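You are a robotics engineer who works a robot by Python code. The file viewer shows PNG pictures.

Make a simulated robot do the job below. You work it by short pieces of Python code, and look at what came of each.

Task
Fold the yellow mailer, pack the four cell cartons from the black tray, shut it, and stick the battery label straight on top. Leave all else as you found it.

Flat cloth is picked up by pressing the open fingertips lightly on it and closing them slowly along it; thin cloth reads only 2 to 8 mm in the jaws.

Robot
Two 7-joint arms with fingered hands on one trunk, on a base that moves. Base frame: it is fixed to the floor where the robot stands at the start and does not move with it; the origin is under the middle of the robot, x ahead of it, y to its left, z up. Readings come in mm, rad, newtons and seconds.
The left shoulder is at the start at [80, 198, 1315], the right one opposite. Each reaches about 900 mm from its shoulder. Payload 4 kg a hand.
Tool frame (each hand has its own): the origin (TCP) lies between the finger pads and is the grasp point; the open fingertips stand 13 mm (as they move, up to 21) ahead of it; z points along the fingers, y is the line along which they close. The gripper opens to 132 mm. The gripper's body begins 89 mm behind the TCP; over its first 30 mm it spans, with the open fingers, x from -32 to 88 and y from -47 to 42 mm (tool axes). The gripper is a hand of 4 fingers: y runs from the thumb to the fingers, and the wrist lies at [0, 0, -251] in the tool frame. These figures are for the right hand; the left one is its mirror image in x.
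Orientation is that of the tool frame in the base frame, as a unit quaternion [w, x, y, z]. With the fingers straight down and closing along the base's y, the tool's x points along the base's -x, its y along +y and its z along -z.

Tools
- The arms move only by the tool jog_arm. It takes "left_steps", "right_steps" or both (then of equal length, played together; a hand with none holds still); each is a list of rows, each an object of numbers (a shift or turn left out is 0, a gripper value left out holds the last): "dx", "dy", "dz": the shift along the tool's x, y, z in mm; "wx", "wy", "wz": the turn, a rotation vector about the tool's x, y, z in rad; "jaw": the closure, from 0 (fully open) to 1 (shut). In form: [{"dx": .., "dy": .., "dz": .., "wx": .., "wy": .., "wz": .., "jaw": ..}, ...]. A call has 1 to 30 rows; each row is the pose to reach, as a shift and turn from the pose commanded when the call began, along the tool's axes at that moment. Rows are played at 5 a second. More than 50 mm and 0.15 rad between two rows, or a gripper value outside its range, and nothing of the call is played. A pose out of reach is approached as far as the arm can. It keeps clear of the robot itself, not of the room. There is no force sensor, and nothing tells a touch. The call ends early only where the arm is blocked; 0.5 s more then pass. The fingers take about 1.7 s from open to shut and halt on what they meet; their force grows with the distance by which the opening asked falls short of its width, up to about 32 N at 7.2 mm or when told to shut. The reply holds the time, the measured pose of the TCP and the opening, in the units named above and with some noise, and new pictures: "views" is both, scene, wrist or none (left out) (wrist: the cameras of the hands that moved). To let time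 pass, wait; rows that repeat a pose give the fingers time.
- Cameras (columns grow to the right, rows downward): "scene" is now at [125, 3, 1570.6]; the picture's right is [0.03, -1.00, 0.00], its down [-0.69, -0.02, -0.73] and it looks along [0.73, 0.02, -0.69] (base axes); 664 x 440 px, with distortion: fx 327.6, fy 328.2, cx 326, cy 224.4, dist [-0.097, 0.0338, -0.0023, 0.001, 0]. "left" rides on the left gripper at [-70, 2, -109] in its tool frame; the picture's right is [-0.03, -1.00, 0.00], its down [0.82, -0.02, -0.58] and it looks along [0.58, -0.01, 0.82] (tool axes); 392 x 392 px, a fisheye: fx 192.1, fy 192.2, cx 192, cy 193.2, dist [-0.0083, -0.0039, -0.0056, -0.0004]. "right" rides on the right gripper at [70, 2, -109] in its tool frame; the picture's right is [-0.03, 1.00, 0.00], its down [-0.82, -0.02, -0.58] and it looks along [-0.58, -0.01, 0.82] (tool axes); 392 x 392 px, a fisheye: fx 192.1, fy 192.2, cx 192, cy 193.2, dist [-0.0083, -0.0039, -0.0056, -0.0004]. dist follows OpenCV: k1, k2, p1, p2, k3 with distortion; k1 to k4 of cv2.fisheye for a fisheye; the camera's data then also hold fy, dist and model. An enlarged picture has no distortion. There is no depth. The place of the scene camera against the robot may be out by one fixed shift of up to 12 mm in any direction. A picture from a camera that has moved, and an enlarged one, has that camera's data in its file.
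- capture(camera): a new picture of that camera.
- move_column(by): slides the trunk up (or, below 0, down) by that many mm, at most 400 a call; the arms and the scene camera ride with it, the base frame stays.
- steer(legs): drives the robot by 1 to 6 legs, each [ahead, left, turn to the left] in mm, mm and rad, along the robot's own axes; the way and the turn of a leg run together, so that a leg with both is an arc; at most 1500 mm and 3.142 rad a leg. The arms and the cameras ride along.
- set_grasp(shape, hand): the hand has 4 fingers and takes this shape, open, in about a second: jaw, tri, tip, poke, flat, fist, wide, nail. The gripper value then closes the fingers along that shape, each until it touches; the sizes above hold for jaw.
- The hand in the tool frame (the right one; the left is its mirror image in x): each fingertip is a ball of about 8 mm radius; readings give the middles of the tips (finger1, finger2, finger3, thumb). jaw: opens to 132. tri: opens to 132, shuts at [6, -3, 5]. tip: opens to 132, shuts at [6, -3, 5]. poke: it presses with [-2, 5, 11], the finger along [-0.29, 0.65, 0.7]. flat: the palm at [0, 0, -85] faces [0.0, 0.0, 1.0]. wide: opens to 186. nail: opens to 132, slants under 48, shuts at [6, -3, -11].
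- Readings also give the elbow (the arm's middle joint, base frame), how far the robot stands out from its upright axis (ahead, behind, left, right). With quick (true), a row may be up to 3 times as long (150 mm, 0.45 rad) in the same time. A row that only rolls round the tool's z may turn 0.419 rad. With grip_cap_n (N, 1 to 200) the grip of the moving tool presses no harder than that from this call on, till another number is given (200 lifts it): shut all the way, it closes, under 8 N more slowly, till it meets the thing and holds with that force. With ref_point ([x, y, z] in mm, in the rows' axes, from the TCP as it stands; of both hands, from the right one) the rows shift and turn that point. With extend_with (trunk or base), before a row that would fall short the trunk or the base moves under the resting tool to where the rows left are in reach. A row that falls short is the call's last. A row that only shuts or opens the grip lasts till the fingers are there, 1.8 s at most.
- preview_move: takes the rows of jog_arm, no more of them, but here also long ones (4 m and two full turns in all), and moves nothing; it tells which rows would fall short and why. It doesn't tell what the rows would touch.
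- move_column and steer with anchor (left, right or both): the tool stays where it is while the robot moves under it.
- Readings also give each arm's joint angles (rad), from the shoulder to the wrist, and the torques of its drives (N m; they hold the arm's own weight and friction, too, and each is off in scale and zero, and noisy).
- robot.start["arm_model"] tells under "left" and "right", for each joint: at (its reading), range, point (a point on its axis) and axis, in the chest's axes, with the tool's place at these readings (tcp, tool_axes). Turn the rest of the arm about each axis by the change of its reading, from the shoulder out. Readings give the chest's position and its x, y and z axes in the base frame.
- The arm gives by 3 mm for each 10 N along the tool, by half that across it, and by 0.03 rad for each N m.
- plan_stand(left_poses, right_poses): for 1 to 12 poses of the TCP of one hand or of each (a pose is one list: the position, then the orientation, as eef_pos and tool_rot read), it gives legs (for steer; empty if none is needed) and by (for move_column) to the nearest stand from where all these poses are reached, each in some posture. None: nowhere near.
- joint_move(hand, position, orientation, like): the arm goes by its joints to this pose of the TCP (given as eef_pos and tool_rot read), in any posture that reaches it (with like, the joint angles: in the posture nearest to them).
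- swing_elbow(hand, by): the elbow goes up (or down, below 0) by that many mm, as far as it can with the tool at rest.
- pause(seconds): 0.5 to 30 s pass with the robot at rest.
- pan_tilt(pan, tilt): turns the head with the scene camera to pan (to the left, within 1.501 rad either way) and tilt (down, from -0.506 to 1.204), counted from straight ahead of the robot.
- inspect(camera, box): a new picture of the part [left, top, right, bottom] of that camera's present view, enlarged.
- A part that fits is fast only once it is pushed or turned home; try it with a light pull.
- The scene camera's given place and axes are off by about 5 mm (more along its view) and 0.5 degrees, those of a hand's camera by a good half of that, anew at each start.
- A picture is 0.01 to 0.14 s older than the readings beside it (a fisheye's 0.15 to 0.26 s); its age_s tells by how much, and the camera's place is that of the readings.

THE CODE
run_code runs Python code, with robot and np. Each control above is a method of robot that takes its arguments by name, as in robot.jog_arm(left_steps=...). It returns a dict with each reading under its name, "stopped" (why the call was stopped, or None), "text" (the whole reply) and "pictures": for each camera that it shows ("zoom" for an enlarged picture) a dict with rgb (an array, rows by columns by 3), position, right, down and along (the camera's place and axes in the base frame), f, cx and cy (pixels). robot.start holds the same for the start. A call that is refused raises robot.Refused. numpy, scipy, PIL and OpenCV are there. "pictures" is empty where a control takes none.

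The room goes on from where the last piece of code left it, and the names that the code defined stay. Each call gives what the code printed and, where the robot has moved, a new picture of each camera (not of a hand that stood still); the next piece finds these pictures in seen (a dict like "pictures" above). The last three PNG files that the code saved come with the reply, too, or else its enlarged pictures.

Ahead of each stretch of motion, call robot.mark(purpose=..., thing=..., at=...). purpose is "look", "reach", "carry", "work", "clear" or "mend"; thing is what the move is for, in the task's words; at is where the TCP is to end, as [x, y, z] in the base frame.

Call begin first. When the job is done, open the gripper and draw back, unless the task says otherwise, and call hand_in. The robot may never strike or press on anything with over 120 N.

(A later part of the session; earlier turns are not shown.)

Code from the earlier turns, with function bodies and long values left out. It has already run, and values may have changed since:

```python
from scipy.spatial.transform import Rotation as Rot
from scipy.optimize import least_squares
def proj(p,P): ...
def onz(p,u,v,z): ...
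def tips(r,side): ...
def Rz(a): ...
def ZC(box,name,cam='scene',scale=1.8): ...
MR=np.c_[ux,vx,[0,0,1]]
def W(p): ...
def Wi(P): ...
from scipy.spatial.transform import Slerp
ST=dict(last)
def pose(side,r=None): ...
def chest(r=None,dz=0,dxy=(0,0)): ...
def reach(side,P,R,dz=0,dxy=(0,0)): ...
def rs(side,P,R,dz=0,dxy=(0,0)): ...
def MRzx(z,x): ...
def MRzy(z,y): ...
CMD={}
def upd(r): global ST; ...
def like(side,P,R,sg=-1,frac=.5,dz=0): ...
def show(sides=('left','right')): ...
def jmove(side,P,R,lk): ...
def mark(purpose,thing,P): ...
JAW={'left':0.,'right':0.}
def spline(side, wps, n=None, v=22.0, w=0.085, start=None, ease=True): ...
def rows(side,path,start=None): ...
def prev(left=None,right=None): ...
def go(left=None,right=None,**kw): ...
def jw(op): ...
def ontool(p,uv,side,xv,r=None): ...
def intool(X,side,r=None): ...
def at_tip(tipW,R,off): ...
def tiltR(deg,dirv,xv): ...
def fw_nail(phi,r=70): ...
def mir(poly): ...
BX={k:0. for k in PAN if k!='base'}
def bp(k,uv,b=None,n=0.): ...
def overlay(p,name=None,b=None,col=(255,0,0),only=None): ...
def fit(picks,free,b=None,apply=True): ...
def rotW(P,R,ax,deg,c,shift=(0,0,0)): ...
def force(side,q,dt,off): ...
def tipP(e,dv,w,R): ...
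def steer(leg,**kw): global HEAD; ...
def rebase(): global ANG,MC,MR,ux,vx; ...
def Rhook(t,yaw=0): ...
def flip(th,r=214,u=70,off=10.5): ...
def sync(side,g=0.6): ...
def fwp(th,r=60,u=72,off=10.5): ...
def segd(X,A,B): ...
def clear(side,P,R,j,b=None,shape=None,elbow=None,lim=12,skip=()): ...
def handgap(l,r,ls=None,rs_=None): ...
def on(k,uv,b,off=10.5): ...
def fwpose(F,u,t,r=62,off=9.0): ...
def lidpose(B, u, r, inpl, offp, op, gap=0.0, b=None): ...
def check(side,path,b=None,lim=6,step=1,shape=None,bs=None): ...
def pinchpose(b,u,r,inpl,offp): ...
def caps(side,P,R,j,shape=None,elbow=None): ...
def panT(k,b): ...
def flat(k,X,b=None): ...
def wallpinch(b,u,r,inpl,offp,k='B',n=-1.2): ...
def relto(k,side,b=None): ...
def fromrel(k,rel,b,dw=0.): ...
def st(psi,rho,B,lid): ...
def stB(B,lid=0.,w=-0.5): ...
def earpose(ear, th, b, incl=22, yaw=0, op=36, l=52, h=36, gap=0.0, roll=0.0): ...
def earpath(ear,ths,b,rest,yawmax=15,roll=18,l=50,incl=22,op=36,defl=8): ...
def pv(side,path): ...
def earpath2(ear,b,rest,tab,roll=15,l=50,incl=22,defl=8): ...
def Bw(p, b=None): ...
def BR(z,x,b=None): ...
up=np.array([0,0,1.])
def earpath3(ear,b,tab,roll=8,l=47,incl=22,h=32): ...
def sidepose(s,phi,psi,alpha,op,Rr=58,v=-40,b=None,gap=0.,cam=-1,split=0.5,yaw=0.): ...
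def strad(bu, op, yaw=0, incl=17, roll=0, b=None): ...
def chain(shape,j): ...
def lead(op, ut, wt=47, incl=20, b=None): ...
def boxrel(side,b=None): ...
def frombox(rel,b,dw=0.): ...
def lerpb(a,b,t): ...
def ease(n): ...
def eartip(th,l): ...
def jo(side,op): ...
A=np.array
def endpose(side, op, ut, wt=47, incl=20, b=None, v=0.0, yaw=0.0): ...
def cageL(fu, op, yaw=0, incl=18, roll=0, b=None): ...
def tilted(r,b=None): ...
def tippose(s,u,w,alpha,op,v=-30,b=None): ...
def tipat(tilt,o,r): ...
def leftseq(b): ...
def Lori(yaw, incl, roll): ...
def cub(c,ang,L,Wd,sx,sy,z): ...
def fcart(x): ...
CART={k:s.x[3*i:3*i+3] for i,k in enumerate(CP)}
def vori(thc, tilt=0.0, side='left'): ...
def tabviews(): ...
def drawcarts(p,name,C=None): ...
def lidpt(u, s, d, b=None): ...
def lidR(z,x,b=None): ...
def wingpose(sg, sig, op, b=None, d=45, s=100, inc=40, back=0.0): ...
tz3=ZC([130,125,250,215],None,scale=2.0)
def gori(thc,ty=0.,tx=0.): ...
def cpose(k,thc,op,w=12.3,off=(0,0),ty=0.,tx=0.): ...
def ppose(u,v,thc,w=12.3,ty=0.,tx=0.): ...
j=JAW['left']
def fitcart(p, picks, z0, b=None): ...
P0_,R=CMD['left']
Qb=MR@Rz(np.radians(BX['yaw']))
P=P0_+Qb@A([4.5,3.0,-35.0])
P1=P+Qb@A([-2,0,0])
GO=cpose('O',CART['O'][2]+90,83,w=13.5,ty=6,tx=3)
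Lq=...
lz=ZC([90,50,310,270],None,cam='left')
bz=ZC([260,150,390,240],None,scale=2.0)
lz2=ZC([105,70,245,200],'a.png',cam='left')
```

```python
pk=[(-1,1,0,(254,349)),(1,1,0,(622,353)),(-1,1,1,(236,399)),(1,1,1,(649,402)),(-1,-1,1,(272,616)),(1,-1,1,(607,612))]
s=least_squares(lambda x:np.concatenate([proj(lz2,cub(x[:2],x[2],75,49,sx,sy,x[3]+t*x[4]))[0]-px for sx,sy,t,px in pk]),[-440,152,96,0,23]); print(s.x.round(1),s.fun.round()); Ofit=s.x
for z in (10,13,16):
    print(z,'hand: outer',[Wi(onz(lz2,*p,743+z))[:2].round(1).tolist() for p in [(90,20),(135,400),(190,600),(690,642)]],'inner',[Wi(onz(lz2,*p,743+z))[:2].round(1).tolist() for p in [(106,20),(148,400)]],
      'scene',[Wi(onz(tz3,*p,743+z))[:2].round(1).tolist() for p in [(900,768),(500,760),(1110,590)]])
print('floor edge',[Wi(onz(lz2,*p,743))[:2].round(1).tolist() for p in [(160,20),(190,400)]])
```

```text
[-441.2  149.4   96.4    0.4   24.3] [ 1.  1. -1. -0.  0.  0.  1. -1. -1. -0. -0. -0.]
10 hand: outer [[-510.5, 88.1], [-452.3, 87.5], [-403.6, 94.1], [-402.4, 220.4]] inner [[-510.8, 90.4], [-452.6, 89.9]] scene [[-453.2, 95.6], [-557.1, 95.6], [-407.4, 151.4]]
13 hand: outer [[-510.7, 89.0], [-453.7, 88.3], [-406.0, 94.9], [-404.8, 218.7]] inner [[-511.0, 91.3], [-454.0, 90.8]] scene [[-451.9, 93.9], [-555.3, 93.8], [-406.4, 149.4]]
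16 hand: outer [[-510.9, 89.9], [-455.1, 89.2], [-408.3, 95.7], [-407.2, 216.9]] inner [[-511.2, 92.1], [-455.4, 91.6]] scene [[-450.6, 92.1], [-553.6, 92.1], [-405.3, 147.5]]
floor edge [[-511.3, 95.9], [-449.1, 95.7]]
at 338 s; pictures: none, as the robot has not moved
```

```python
P0_,R=CMD['left']; jj=JAW['left']; d=MR@A([0.5,-1.6,0])
go(left=[(P0_+d-up*z,R,jj) for z in (8,18,26,32,36,38.5)])
print(Wi(pose('left')[0]).round(1),Wi(tips(ST,'left')).round(1).tolist())
P=CMD['left'][0]
go(left=[(P,R,jw(62))]*2,grip_cap_n=15)
show(); print(ST['left_fingertips'])
lz2=ZC([105,70,285,250],'a.png',cam='left')
```

```text
[-443.   152.3   23. ] [[-455.1, 102.7, 12.9], [-419.0, 106.0, 18.0], [-430.0, 203.8, 22.5], [-467.1, 198.6, 18.3]]
left tcp [-442.6  151.4   23. ] err [-2.4  1.4  0.7] rot [3. 3. 1.] open 69.6 q [0.2, 0.13, 0.76, 0.92, 0.89, -2.2, -2.45] tq [-0.03, 14.52, 17.92, 6.31, 0.1, 0.25, -0.04]
   tips [[-455.1, 108.5, 14.6], [-419.6, 112.0, 17.7], [-429.5, 196.7, 22.1], [-465.7, 194.1, 19.3]]
right tcp [ 41.8 208.6 222.5] err [-0.8  2.4 -1.5] rot [-5.  1. -3.] open 38.7 q [0.38, 0.62, 0.74, 0.45, 2.12, -2.76, -1.92] tq [0.95, 18.62, 10.43, 4.73, 0.68, 0.55, 0.13]
   tips [[48.4, 180.2, 206.8], [26.3, 181.4, 234.2], [26.1, 238.1, 230.6], [49.4, 235.2, 203.3]]
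[[-18.0, 41.5, 4.3], [17.8, 42.1, 4.8], [18.0, -43.3, 5.2], [-18.4, -44.8, 4.3]]
at 341 s; pictures: scene, left, a.png
```

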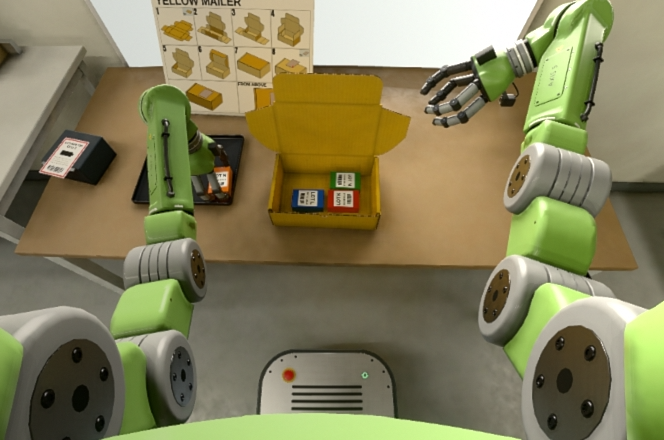

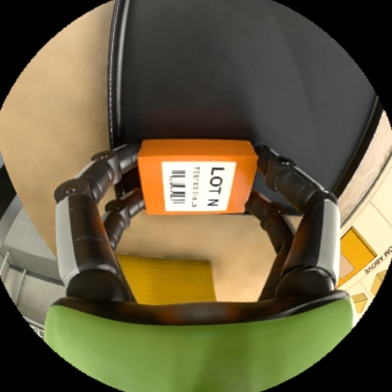

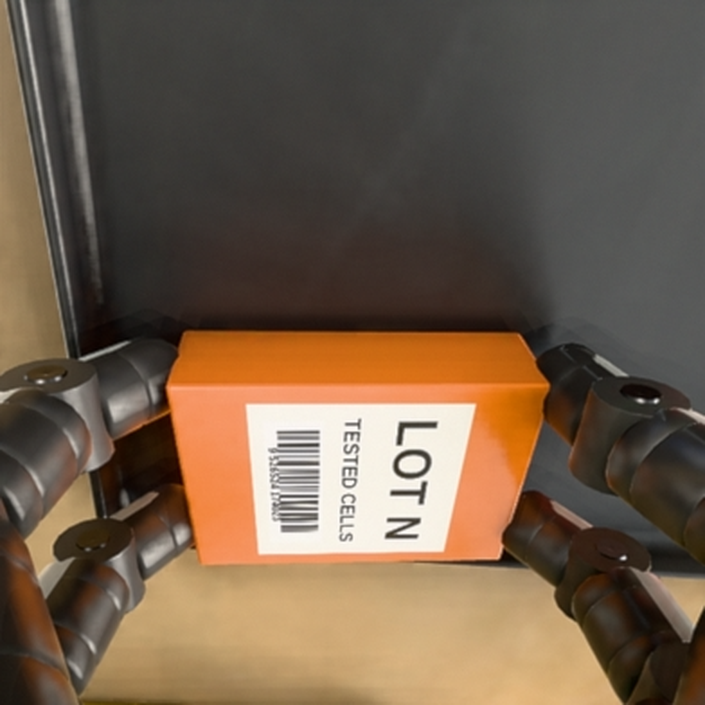

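```python
PL=ppose(-50,42,270,17.7,6,3); j=JAW['left']; P,R=CMD['left']; RL=PL[1]
Lq=spline('left',[(P+up*45,R,j),(W((-405,128,108)),gori(210,6,3),j),(Bw((-125,0,122)),gori(255,6,3),j),(Bw((-50,18,116)),RL,j),(PL[0]+up*70+MR@A([6,-8,0]),RL,j),(PL[0]+up*35+MR@A([4,-1,0]),RL,j)],v=28,w=0.12)
print(len(Lq),pv('left',Lq)); check('left',Lq,lim=6)
mark('carry','orange cell carton',PL[0])
go(left=Lq); show()
lz=ZC([120,100,280,230],'a.png',cam='left')
```

```text
20 every row is in reach
left tcp [-221.4  158.3   58.2] err [-1.6  1.2  0.2] rot [-0.  4. -0.] open 69.2 q [-0.34, 0.07, 1.12, 0.58, 0.62, -2.07, -0.58] tq [-0.53, 14.75, 19.45, 6.38, -0.15, 0.14, -0.04]
   tips [[-180.5, 140.4, 49.7], [-179.3, 176.0, 52.9], [-264.6, 177.2, 57.4], [-265.3, 140.3, 53.6]]
right tcp [ 42.4 208.7 222.2] err [-0.1  2.5 -1.8] rot [-4.  4. -2.] open 38.7 q [0.38, 0.62, 0.74, 0.46, 2.12, -2.76, -1.92] tq [0.57, 19.28, 10.07, 4.67, 0.75, 0.52, 0.09]
   tips [[49.0, 180.3, 206.5], [27.0, 181.5, 233.9], [26.7, 238.2, 230.4], [50.0, 235.4, 203.0]]
at 346 s; pictures: scene, left, a.png
```

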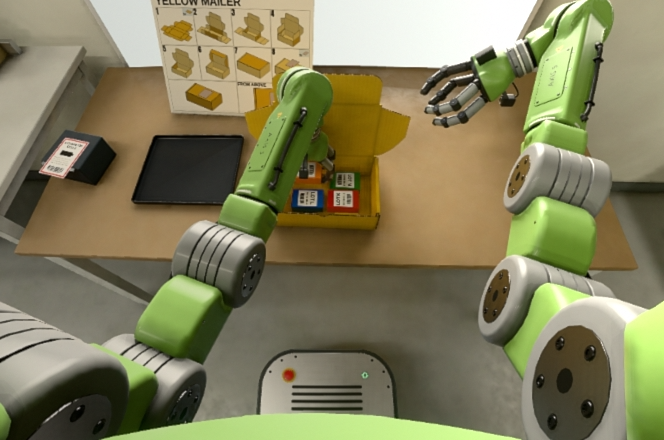

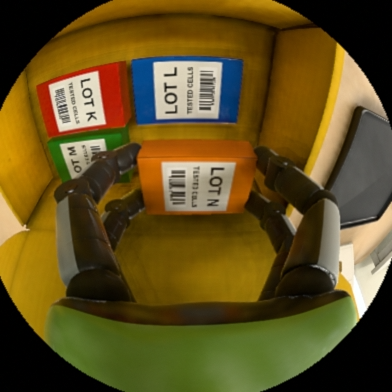

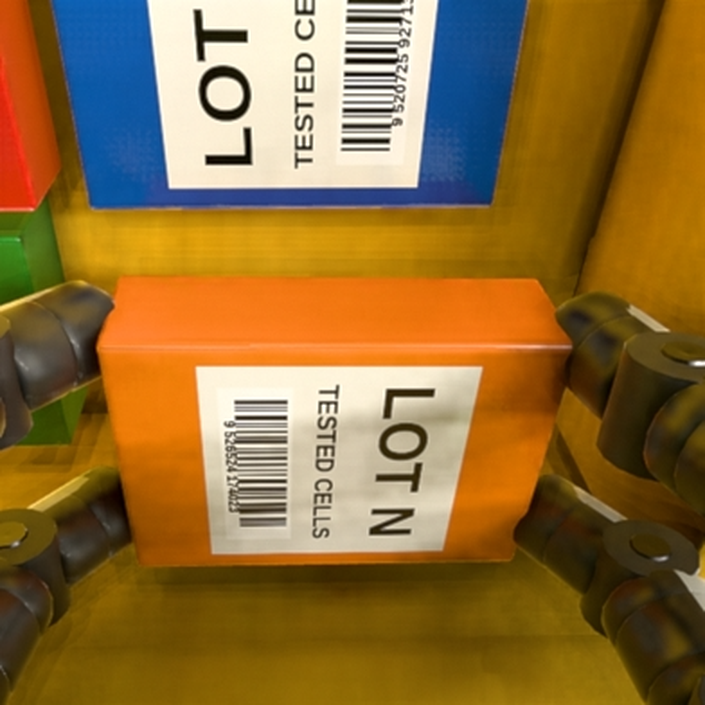

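```python
print(fitcart(lz,[(1,-1,0,(119,278)),(-1,-1,0,(537,279)),(1,-1,1,(97,347)),(-1,-1,1,(573,347)),(1,1,1,(137,566)),(-1,1,1,(512,561))],35))
print('blue back edge, green corners',[np.round(flat('base',onz(lz,*p,743+23.6))[:2],1).tolist() for p in [(90,208),(492,206),(22,236),(70,443)]], 'tcp',flat('base',pose('left')[0]).round(1))
print([flat('base',t).round(1).tolist() for t in tips(ST,'left')])
print('wall foot',[np.round(flat('base',onz(lz,*p,744))[:2],1).tolist() for p in [(662,5),(590,240)]])
```

```text
(array([-47.2,  43.6,  -0.4,  36.5]), array([-0.,  0., -2.,  1., -1.,  1.,  4.,  1.,  0., -1., -1., -3.]))
blue back edge, green corners [[-3.9, 11.4], [-78.4, 10.7], [9.5, 16.7], [10.2, 65.7]] tcp [-47.3  41.7  58.2]
[[-6.1, 24.5, 49.7], [-5.6, 60.1, 52.9], [-90.8, 59.9, 57.4], [-91.0, 23.0, 53.6]]
wall foot [[-110.5, -18.5], [-109.7, 26.7]]
at 346 s; pictures: none, as the robot has not moved
```

```python
P0_,R=CMD['left']; Qb=MR@Rz(np.radians(BX['yaw']))
P=P0_+Qb@A([-1.0,-3.8,-35.6])
go(left=[(P0_+Qb@A([-0.5,-2.5,-9]),R,j),(P0_+Qb@A([-1,-3.5,-20]),R,j),(P+up*5,R,j),(P,R,j)])
print('set',flat('base',pose('left')[0]).round(1))
mark('clear','orange cell carton',P+up*100)
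P1=P+Qb@A([1.5,0,0])
go(left=[(P1,R,jw(82))]*2); print(ST['left_gripper_width'],ST['left_fingertips'])
def tuckpose(lid,tau,alpha,op,r=42,u=15,b=None,gap=0.,cam=1):
    # right hand astride the tuck's crease: one pair on the tuck's outer face, r from the crease
    b=dict(b or BX,lid=lid,tuck=tau); Rl,tl=panT('lid',b); t=np.radians(tau); a=np.radians(alpha)
    Ac=A([u,299+r*np.cos(t)+(9.2+gap)*np.sin(t),r*np.sin(t)-(9.2+gap)*np.cos(t)])
    z=A([0,-np.sin(a),np.cos(a)]); inn=A([0,np.cos(a),np.sin(a)])
    Pl_=Ac-inn*(8+op/2)-z*5.3
    return (W(Rl@Pl_+tl),MRzx(Rl@z,Rl@A([cam,0,0.])),jw(op)),b
Bw93=dict(BX,wL=93,wR=90)
Lh=wingpose(-1,93,0,dict(BX,lid=45))[0]
for dz in (0,100,150):
    print('dz',dz)
    for lid,tau,al in[(45,0,40),(45,30,45),(45,60,49),(45,80,52),(60,105,55),(72,105,55)]:
        p,b=tuckpose(lid,tau,al,48,b=Bw93); print('  ',lid,tau,Wi(p[0]).round(),rs('right',p[0],p[1],dz=dz).split('|')[1],*(( clear('right',*p,b=b,lim=8),handgap(Lh,p),{k:v for k,v in clear('left',*Lh,b=b,lim=15).items() if 'tuck' in k}) if dz==0 else ()))
    for sig,lid in[(0,0),(45,0),(93,0),(93,20),(93,32),(93,45)]:
        p,b=wingpose(-1,sig,0,dict(BX,lid=lid)); print('   wing',sig,lid,rs('left',p[0],p[1],dz=dz).split('|')[1])
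```

```text
set [-49.1  38.7  25.2]
75.3 [[-17.8, 44.3, 5.7], [18.8, 44.8, 4.9], [17.8, -46.9, 5.1], [-19.4, -47.5, 4.8]]
dz 0
   45 0 [-160.  111.  224.]  none {'tuck:tip+': -1, 'tuck:mid+': 6} (94, 'prox+', 'tip+') {}
   45 30 [-160.   94.  211.]  n1 q1 -0.4 q5 1.2..1.2 q6 -2.7..-2.7 q7 -1.5..-1.5 {'tuck:tip+': -1} (79, 'prox+', 'tip+') {}
   45 60 [-160.   88.  192.]  n1 q1 -0.4 q5 1.2..1.2 q6 -2.7..-2.7 q7 -1.5..-1.5 {'lid:tip-': 6, 'tuck:tip+': -1} (65, 'prox+', 'tip+') {}
   45 80 [-160.   90.  179.]  n2 q1 -0.4 q5 1.0..1.2 q6 -2.8..-2.6 q7 -1.6..-1.4 {'lid:tip-': 1, 'tuck:tip+': -1} (57, 'prox+', 'tip+') {'tuck:prox+': 4}
   60 105 [-160.   79.  136.]  n7 q1 -0.5 q5 0.5..1.0 q6 -2.8..-2.0 q7 -1.9..-1.4 {'lid:tip-': -1, 'tuck:tip+': -1} (46, 'prox+', 'mid+') {'tuck:tip+': 7, 'tuck:prox+': -11}
   72 105 [-161.   68.  110.]  n6 q1 -0.6 q5 0.2..0.4 q6 -2.2..-1.7 q7 -2.0..-1.8 {'lid:tip-': -1, 'tuck:tip+': -1} (43, 'palm', 'prox+') {'tuck:prox+': -10}
   wing 0 0  n4 q1 0.3 q5 1.8..2.0 q6 -2.7..-2.4 q7 -2.4..-2.0
   wing 45 0  n6 q1 0.2 q5 1.3..1.5 q6 -2.1..-1.8 q7 -2.0..-1.6
   wing 93 0  n7 q1 -0.3 q5 0.2..0.4 q6 -1.9..-1.4 q7 -0.9..-0.7
   wing 93 20  n5 q1 -0.4 q5 -0.3..-0.1 q6 -1.1..-0.8 q7 -0.8..-0.7
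   wing 93 32  n6 q1 -0.4 q5 -1.0..-0.6 q6 -0.7..-0.5 q7 -0.6..-0.2
   wing 93 45  n6 q1 -0.5 q5 -2.0..-1.5 q6 -0.6..-0.5 q7 0.3..0.9
dz 100
   45 0 [-160.  111.  224.]  n3 q1 -0.4 q5 1.0..1.3 q6 -2.7..-2.4 q7 -1.8..-1.5
   45 30 [-160.   94.  211.]  n4 q1 -0.4 q5 0.9..1.2 q6 -2.7..-2.3 q7 -1.9..-1.5
   45 60 [-160.   88.  192.]  n5 q1 -0.4 q5 0.8..1.2 q6 -2.7..-2.2 q7 -1.9..-1.5
   45 80 [-160.   90.  179.]  n6 q1 -0.4 q5 0.7..1.2 q6 -2.8..-2.1 q7 -1.9..-1.4
   60 105 [-160.   79.  136.]  n6 q1 -0.5 q5 0.3..0.5 q6 -2.1..-1.6 q7 -2.0..-1.9
   72 105 [-161.   68.  110.]  n6 q1 -0.6 q5 -0.0..0.2 q6 -1.7..-1.3 q7 -2.0..-2.0
   wing 0 0  n5 q1 0.3 q5 1.5..1.7 q6 -2.3..-2.1 q7 -2.8..-2.5
   wing 45 0  n7 q1 0.2 q5 1.2..1.3 q6 -1.8..-1.4 q7 -2.4..-1.9
   wing 93 0  n6 q1 -0.3 q5 0.0..0.2 q6 -1.5..-1.1 q7 -0.9..-0.9
   wing 93 20  n6 q1 -0.4 q5 -0.9..-0.4 q6 -0.7..-0.5 q7 -0.7..-0.3
   wing 93 32  n7 q1 -0.4 q5 -2.0..-1.2 q6 -0.6..-0.5 q7 -0.1..0.9
   wing 93 45  n7 q1 -0.5 q5 -2.3..-2.1 q6 -1.1..-0.7 q7 1.0..1.5
dz 150
   45 0 [-160.  111.  224.]  n5 q1 -0.4 q5 0.8..1.3 q6 -2.7..-2.2 q7 -2.0..-1.5
   45 30 [-160.   94.  211.]  n6 q1 -0.4 q5 0.7..1.2 q6 -2.7..-2.1 q7 -2.0..-1.5
   45 60 [-160.   88.  192.]  n7 q1 -0.4 q5 0.6..1.2 q6 -2.7..-2.0 q7 -2.0..-1.5
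   45 80 [-160.   90.  179.]  n9 q1 -0.4 q5 0.5..1.0 q6 -2.6..-1.8 q7 -2.1..-1.6
   60 105 [-160.   79.  136.]  n7 q1 -0.5 q5 0.2..0.4 q6 -1.9..-1.4 q7 -2.1..-2.0
   72 105 [-161.   68.  110.]  n7 q1 -0.6 q5 -0.2..0.1 q6 -1.5..-1.1 q7 -2.0..-2.0
   wing 0 0  none
   wing 45 0  n8 q1 0.2 q5 1.2..1.2 q6 -1.7..-1.3 q7 -2.6..-2.1
   wing 93 0  n7 q1 -0.3 q5 -0.1..0.1 q6 -1.3..-0.8 q7 -0.9..-0.9
   wing 93 20  n7 q1 -0.4 q5 -1.5..-0.6 q6 -0.6..-0.4 q7 -0.6..0.3
   wing 93 32  n9 q1 -0.4 q5 -2.2..-1.5 q6 -0.7..-0.5 q7 0.3..1.3
   wing 93 45  n6 q1 -0.5 q5 -2.3..-2.2 q6 -1.1..-0.8 q7 1.2..1.6
at 348 s; pictures: scene, left
```

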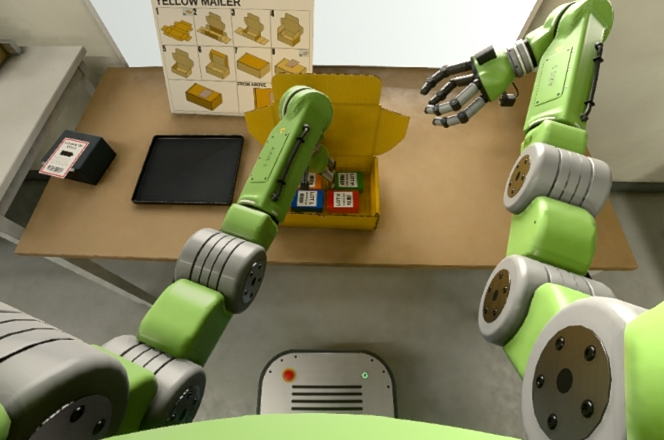

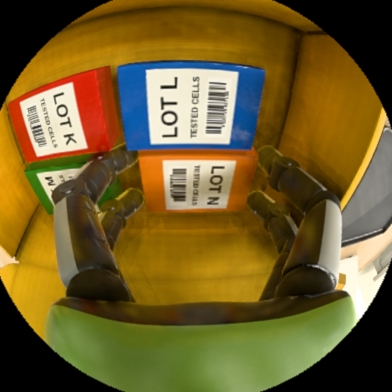

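```python
lz=ZC([110,90,290,240],'a.png',cam='left')
r=robot.capture(camera='left'); print([k for k in r.keys()][:40]); print(r.get('left_gripper_width'),r.get('left_fingertips'))
```

```text
['stopped', 'text', 'taken', 'pictures']
None None
at 348 s; pictures: a.png
```

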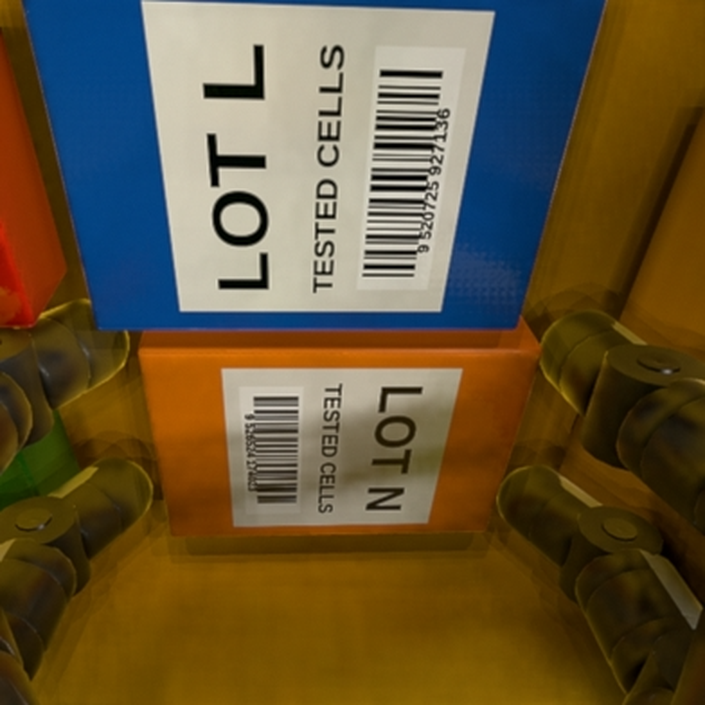

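```python
print(rs('right',*CMD['right'],dz=90))
def column(by,**kw):
    old={s:pose(s) for s in CMD}; r=upd(robot.move_column(by=by,**kw)); an=kw.get('anchor')
    for s in CMD:
        if an not in (s,'both'): CMD[s]=(CMD[s][0]+up*by,CMD[s][1])
    print('stopped',r['stopped'],'chest',ST['chest position'],{s:(pose(s)[0]-old[s][0]).round(1).tolist() for s in CMD})
column(90,anchor='right'); show()
bz=ZC([260,150,390,240],None,scale=2.0)
sc=ZC([175,40,505,300],None,scale=2.0); overlay(sc,'a.png')
```

```text
none | n4 q1 0.4 q5 1.7..2.0 q6 -2.6..-2.4 q7 -2.5..-2.1
stopped None chest [252.2, -416.6, 1235.8] {'left': [-0.9, 0.3, 21.4], 'right': [0.8, 0.0, -1.0]}
left tcp [-221.7  153.9   45. ] err [ -2.4   0.6 -67.4] rot [ 2.  4. -0.] open 82.4 q [-0.35, 0.05, 1.08, 0.59, 0.58, -2.0, -0.61] tq [0.27, 14.18, 18.57, 6.14, -0.2, -0.06, -0.04]
   tips [[-172.4, 136.3, 35.5], [-172.8, 172.0, 39.1], [-270.6, 173.2, 44.0], [-271.6, 136.2, 40.3]]
right tcp [ 41.5 209.5 219.8] err [-1.1  3.3 -4.2] rot [-4.  4. -2.] open 38.7 q [0.38, 0.61, 0.74, 0.44, 2.05, -2.7, -2.0] tq [0.52, 18.65, 10.57, 5.12, 0.71, 0.52, 0.1]
   tips [[48.1, 181.1, 204.1], [26.1, 182.3, 231.5], [25.8, 239.0, 228.0], [49.1, 236.2, 200.6]]
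at 350 s; pictures: scene, left, a.png
```

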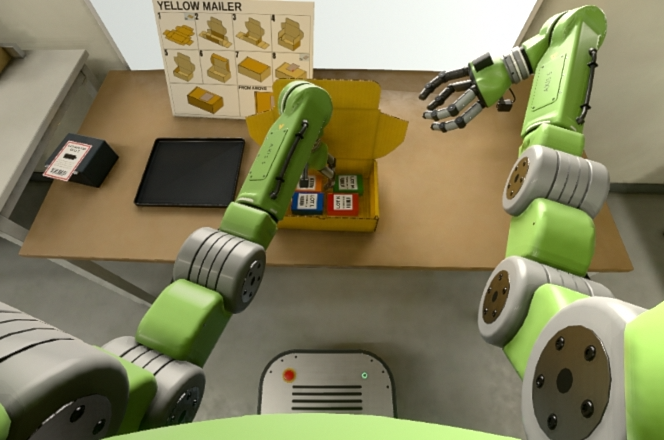

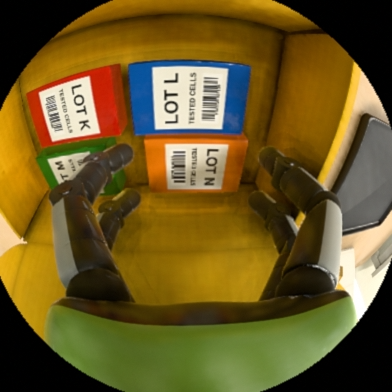

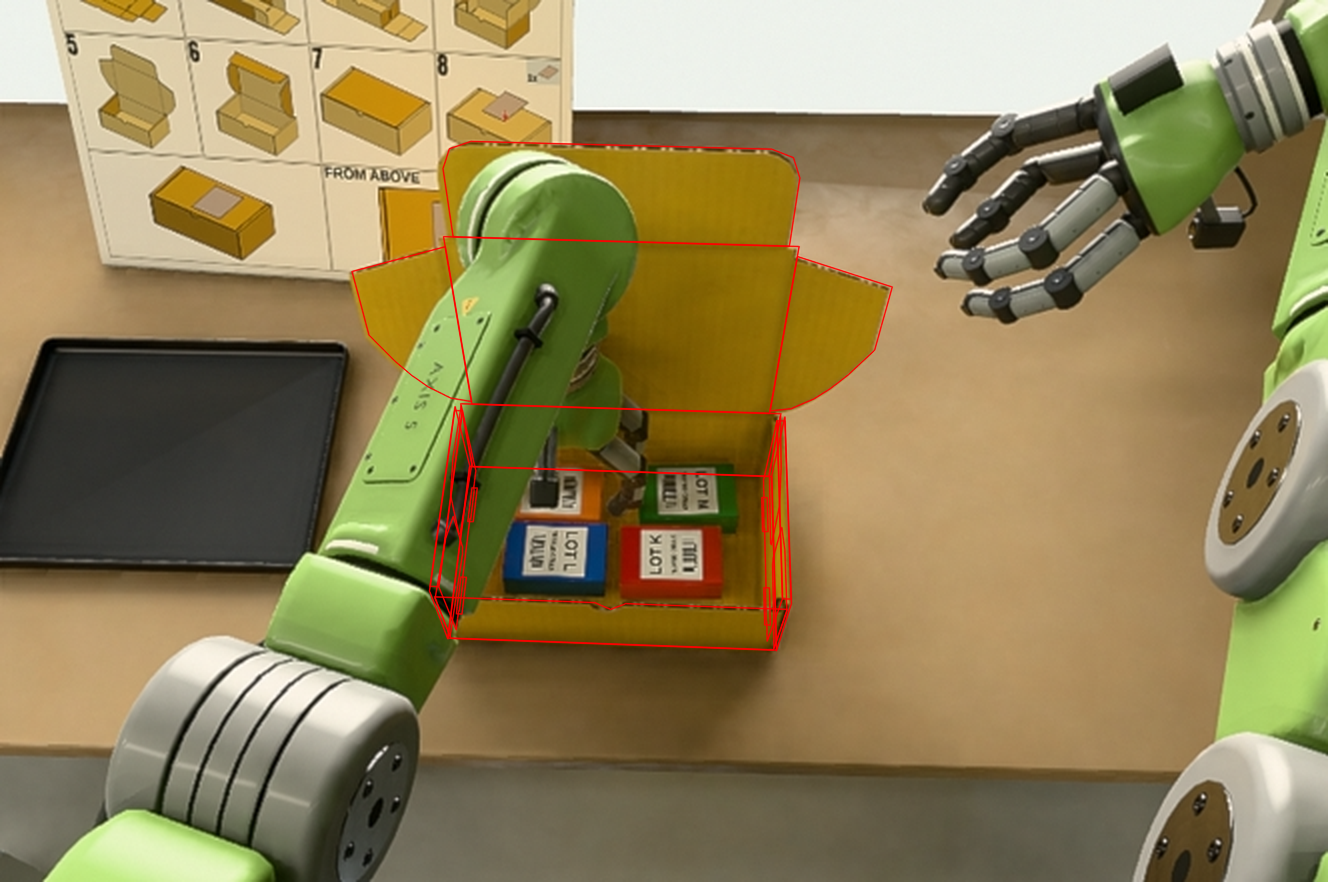

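```python
print([l for l in ST['text'].split('\n') if not l.startswith(('left_','right_'))])
CMD['left']=(CMD['left'][0]-up*68.6,CMD['left'][1])
column(75); show()
bz=ZC([260,150,390,240],'a.png',scale=2.0)
```

```text
['time_s: 349.9', 'right hand out of reach, approached as far as the arm can: row 1', 'trunk travel left (down, up): [-645.0, 195.0]', 'robot x, y, heading: [247.9, -415.4, 0.31]', 'stands out: [679.0, 275.0, 283.0, 471.0]', 'chest position: [252.2, -416.6, 1235.8]', 'chest axes: [[0.9512, 0.3086, -0.003], [-0.3086, 0.9512, 0.0011], [0.0032, -0.0001, 1.0]]', 'head pan, tilt: [-0.002, 1.1]']
stopped None chest [252.0, -417.7, 1309.6] {'left': [0.9, -0.1, 76.4], 'right': [-0.6, -1.5, 74.9]}
left tcp [-221.4  154.7  121.4] err [-2.   1.5  2.6] rot [-0.  4.  2.] open 82.5 q [-0.35, 0.05, 1.09, 0.58, 0.58, -2.0, -0.61] tq [-0.45, 13.63, 18.89, 6.52, -0.02, -0.09, 0.01]
   tips [[-172.0, 137.2, 111.9], [-172.5, 172.9, 115.5], [-270.3, 174.0, 120.4], [-271.3, 137.0, 116.7]]
right tcp [ 42.8 208.5 294.7] err [ 0.2  2.3 -4.3] rot [-4.  4. -2.] open 38.7 q [0.38, 0.61, 0.74, 0.43, 2.05, -2.7, -2.0] tq [0.57, 18.83, 10.51, 4.75, 0.81, 0.44, 0.13]
   tips [[49.4, 180.1, 279.0], [27.4, 181.3, 306.4], [27.1, 238.0, 302.9], [50.3, 235.2, 275.5]]
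at 351 s; pictures: scene, right, left, a.png
```

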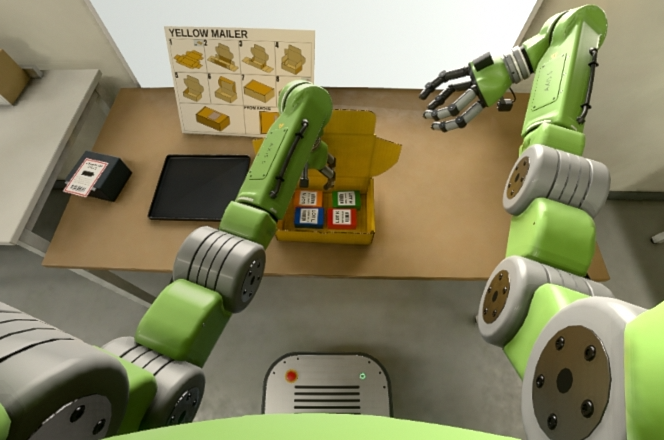

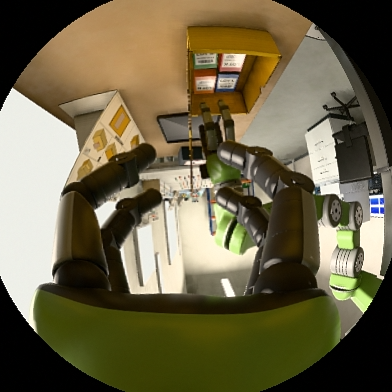

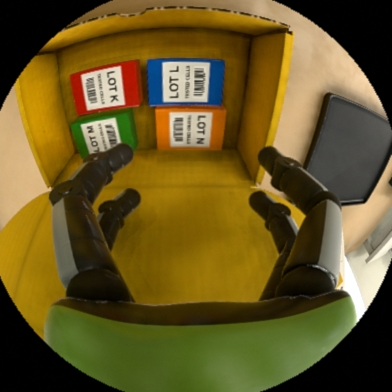

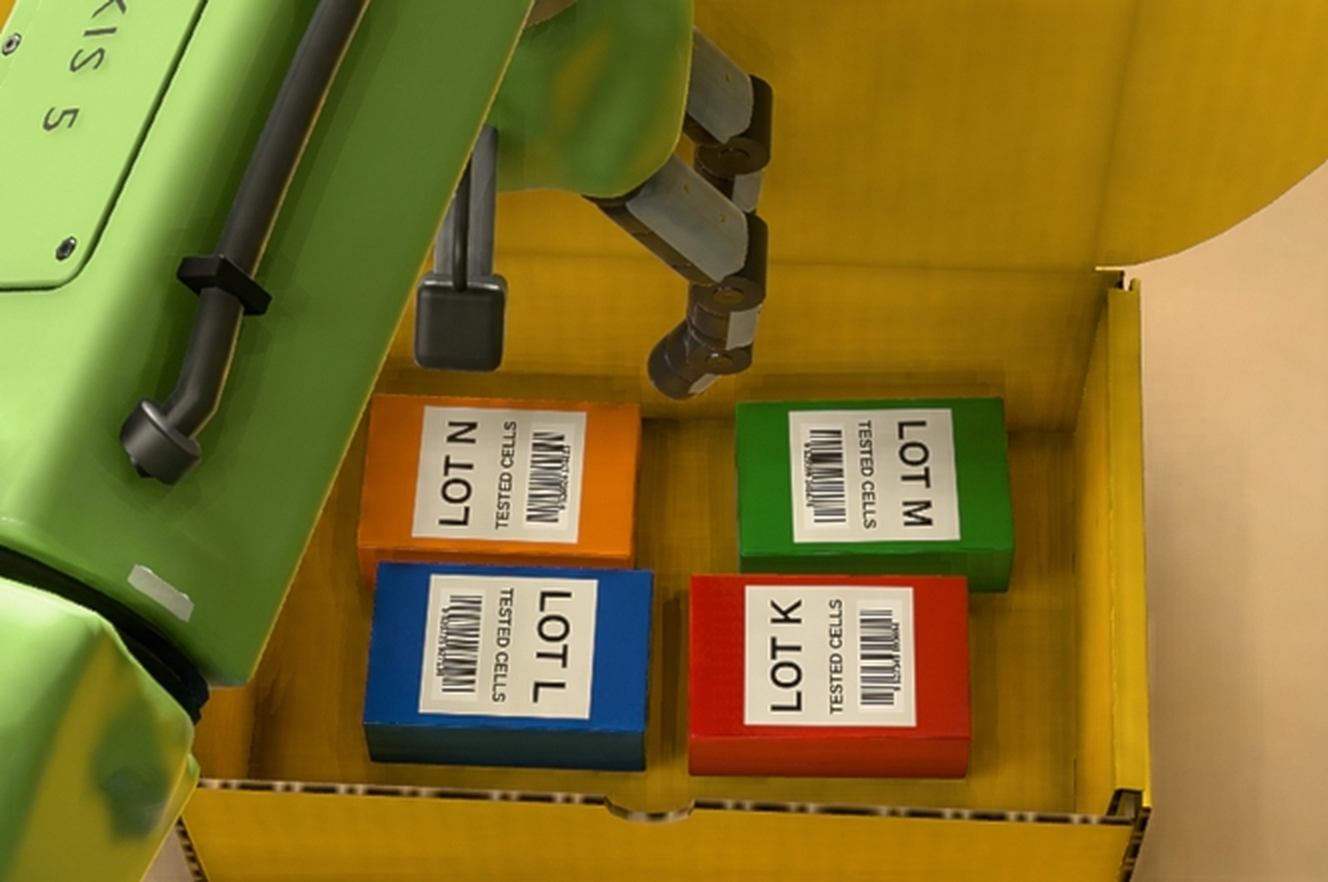

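```python
print('G',[np.round(flat('base',onz(bz,*p,743+23.6))[:2],1).tolist() for p in [(736,402),(1003,398),(1015,549),(742,556)]],'O',[np.round(flat('base',onz(bz,*p,743+23.6))[:2],1).tolist() for p in [(371,395),(640,404),(636,559),(357,547)]])
def wingseq(sg,op=0,lidend=45):
    a=[wingpose(sg,sig,op)[0] for sig in np.linspace(0,93,14)[1:]]
    return a+[wingpose(sg,93,op,dict(BX,lid=l))[0] for l in np.linspace(0,lidend,10)[1:]]
Pl,Rl=CMD['left']
WL0=wingpose(-1,0,36,back=45)[0]; WR0=wingpose(1,0,36,back=45)[0]
half=Slerp([0,1],Rot.from_matrix([Rl,WL0[1]]))
Lq=spline('left',[(Bw((-110,10,160)),half(0.25).as_matrix(),jw(60)),(Bw((-190,35,205)),half(0.7).as_matrix(),jw(40)),(WL0[0]+MR@A([-18,-8,14]),WL0[1],WL0[2]),WL0],v=26,w=0.11)
check('left',Lq,lim=12)
Rp=spline('right',[WR0],n=len(Lq))
print(len(Lq))
for side,sg,p in(('left',-1,Lq),('right',1,Rp)):
    print(pv(side,p)); print('  +',pv(side,p[::4]+[wingpose(sg,0,36)[0]]+wingseq(sg)))
```

```text
G [[14.7, 65.5], [89.1, 69.8], [92.2, 21.3], [18.0, 16.1]] O [[-87.2, 63.7], [-12.0, 63.7], [-10.7, 14.0], [-86.8, 14.8]]
19
every row is in reach
  + every row is in reach
every row is in reach
  + every row is in reach
at 351 s; pictures: scene
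```

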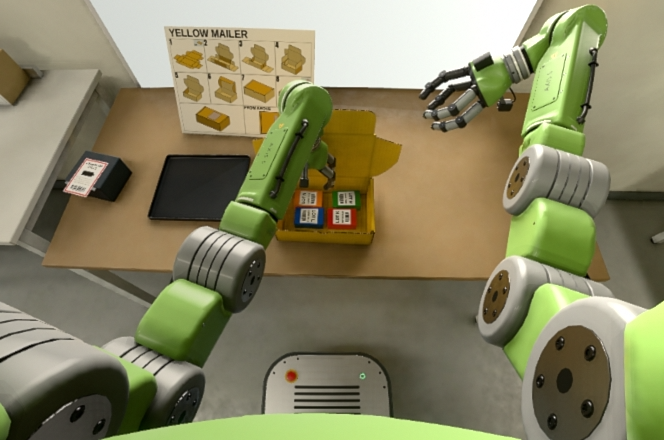

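```python
mark('reach','wings of the mailer lid',wingpose(-1,0,0)[0][0])
go(left=Lq,right=Rp); show()
sc=ZC([215,85,445,260],None,scale=2.0); overlay(sc,'a.png')
lz=ZC([110,20,280,250],None,cam='left'); overlay(lz,'b.png')
rz=ZC([110,20,280,250],None,cam='right'); overlay(rz,'c.png')
```

```text
left tcp [-368.9  210.   207.5] err [-2.1 -0.3  2.9] rot [ 0.  2. -1.] open 36.3 q [0.32, 0.78, 0.43, 0.31, 1.7, -2.36, -2.49] tq [0.16, 20.57, 17.59, 5.38, 0.72, 0.58, -0.02]
   tips [[-376.4, 182.2, 192.3], [-352.8, 184.4, 219.2], [-353.4, 236.4, 216.6], [-376.5, 234.8, 188.0]]
right tcp [ 19.6 204.2 201.7] err [-0.7  0.3 -2.9] rot [-4.  1. -6.] open 35.7 q [0.35, 0.57, 0.48, 0.61, 1.81, -2.45, -2.26] tq [0.73, 18.16, 10.08, 5.05, 0.78, 0.38, 0.09]
   tips [[26.7, 176.0, 186.5], [3.3, 177.7, 214.0], [4.9, 231.6, 209.7], [27.5, 229.1, 182.2]]
at 356 s; pictures: scene, right, left, a.png, b.png, c.png
```

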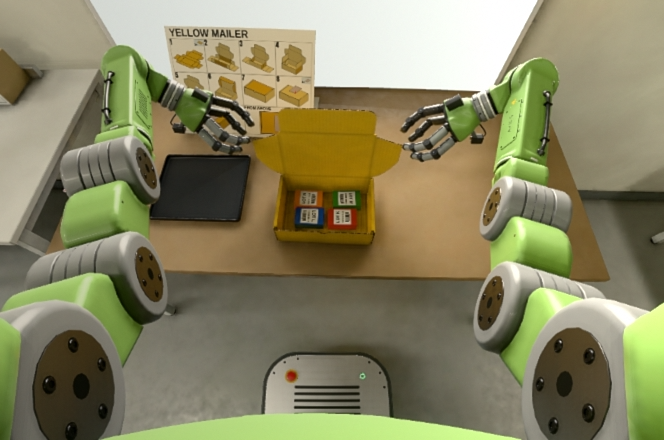

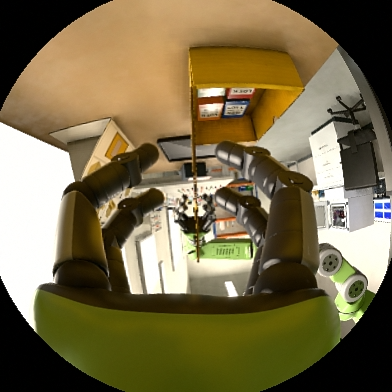

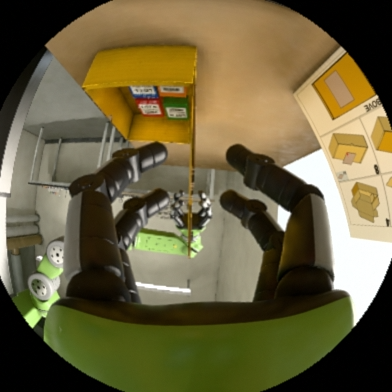

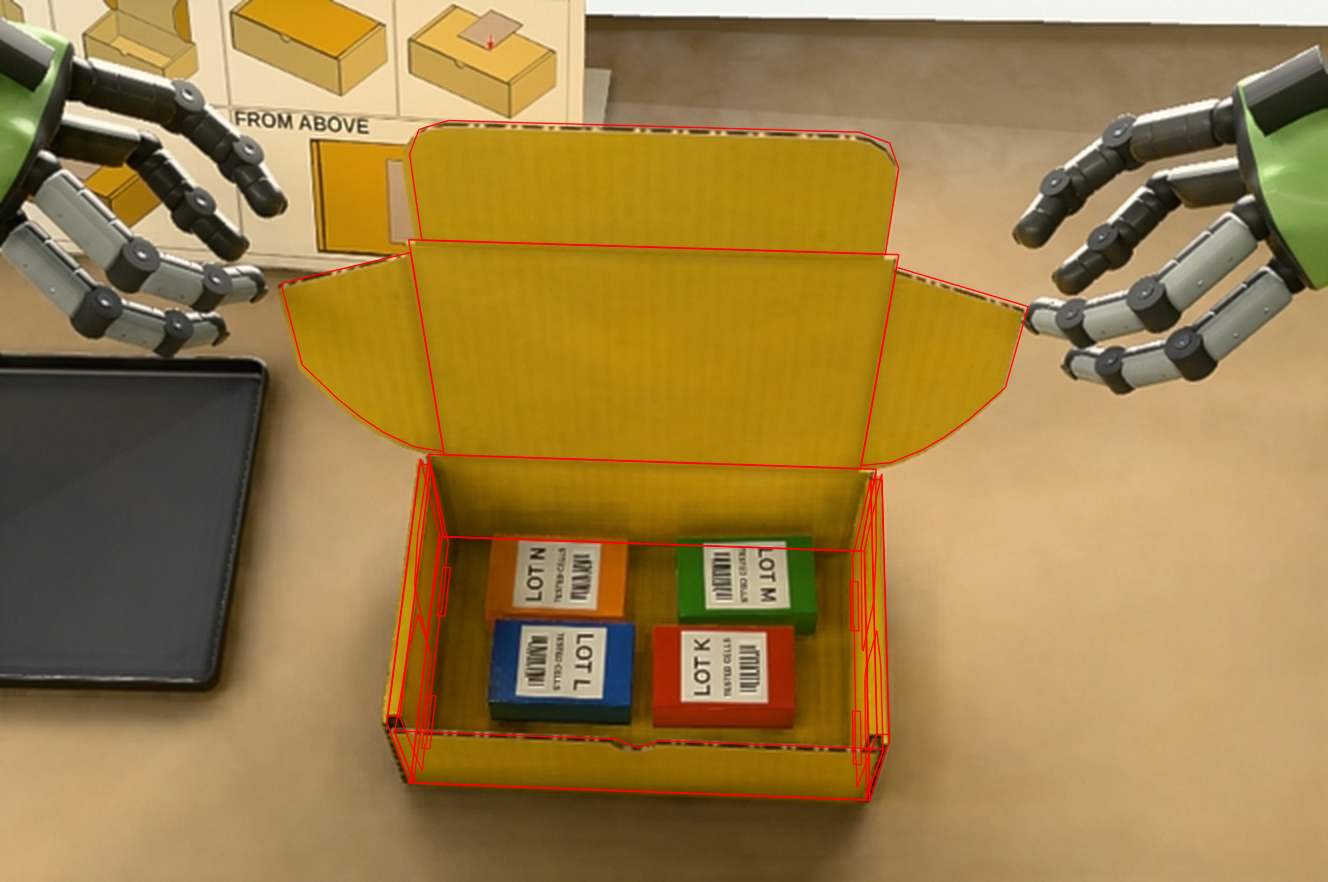

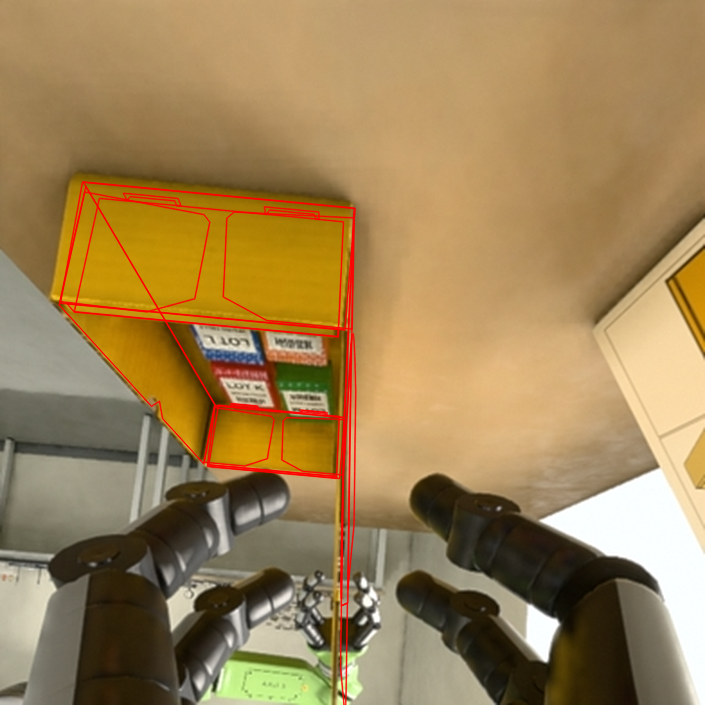

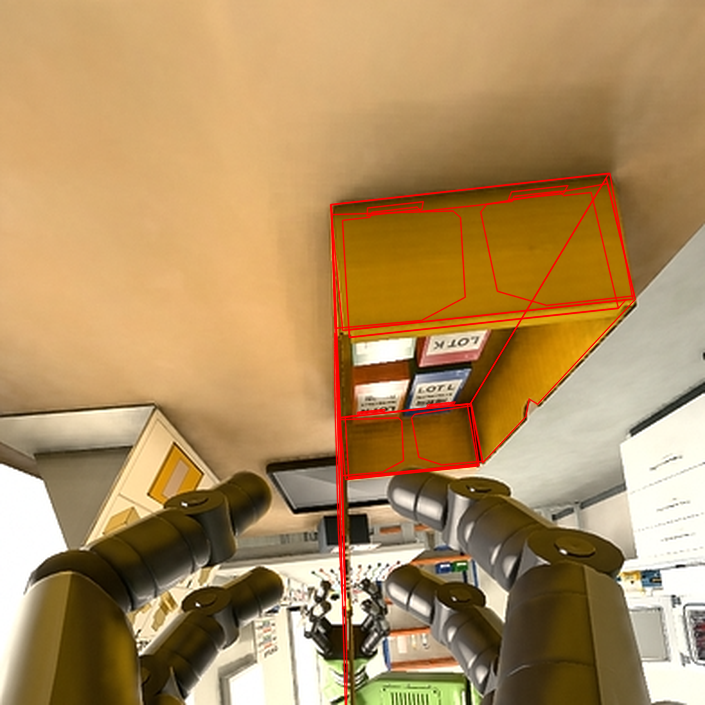

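```python
for s in CMD: CMD[s]=(pose(s)[0],CMD[s][1])
BX.update(yaw=-0.6,v=BX['v']-1.2,u=BX['u']-0.8,lid=0.2)
PLw=wingpose(-1,0,30)[0]; PRw=wingpose(1,0,30)[0]
go(left=spline('left',[PLw],n=5),right=spline('right',[PRw],n=5))
go(left=[(PLw[0],PLw[1],1.)]*2,right=[(PRw[0],PRw[1],1.)]*2,grip_cap_n=20)
show()
for s,k in(('left','wL'),('right','wR')): print(ST[s+'_fingertips'],[flat(k,t).round(1).tolist() for t in tips(ST,s)])
sc=ZC([215,85,445,260],None,scale=2.0); overlay(sc,'a.png')
```

```text
left tcp [-332.8  206.6  174.8] err [ 0.9  2.  -1. ] rot [-0.  1.  4.] open 0.0 q [0.26, 0.68, 0.43, 0.4, 1.64, -2.26, -2.52] tq [0.64, 19.19, 18.41, 5.88, 0.53, 0.46, -0.01]
   tips [[-340.8, 198.0, 158.4], [-318.0, 200.6, 185.4], [-318.1, 213.1, 185.1], [-340.1, 211.1, 157.1]]
right tcp [-16.9 202.3 173.8] err [-1.3  1.  -2. ] rot [-8. -0.  0.] open 0.0 q [0.29, 0.53, 0.43, 0.68, 1.74, -2.34, -2.33] tq [0.76, 17.58, 10.29, 5.53, 0.52, 0.3, 0.18]
   tips [[-9.6, 192.4, 157.9], [-32.5, 194.6, 184.6], [-31.4, 207.9, 184.7], [-8.5, 205.8, 155.6]]
[[-18.1, 7.5, 4.8], [17.3, 6.6, 4.8], [17.6, -5.9, 4.3], [-18.0, -5.6, 5.5]] [[-166.1, 234.9, 5.5], [-143.4, 262.0, 4.5], [-143.6, 262.5, -8.0], [-165.6, 234.5, -7.6]]
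[[17.5, 8.6, 5.0], [-17.8, 8.6, 5.4], [-18.0, -4.7, 3.9], [19.1, -5.0, 5.1]] [[165.1, 234.2, 7.6], [142.1, 261.0, 7.4], [143.1, 262.0, -5.9], [166.1, 232.8, -5.9]]
at 360 s; pictures: scene, right, left, a.png
```

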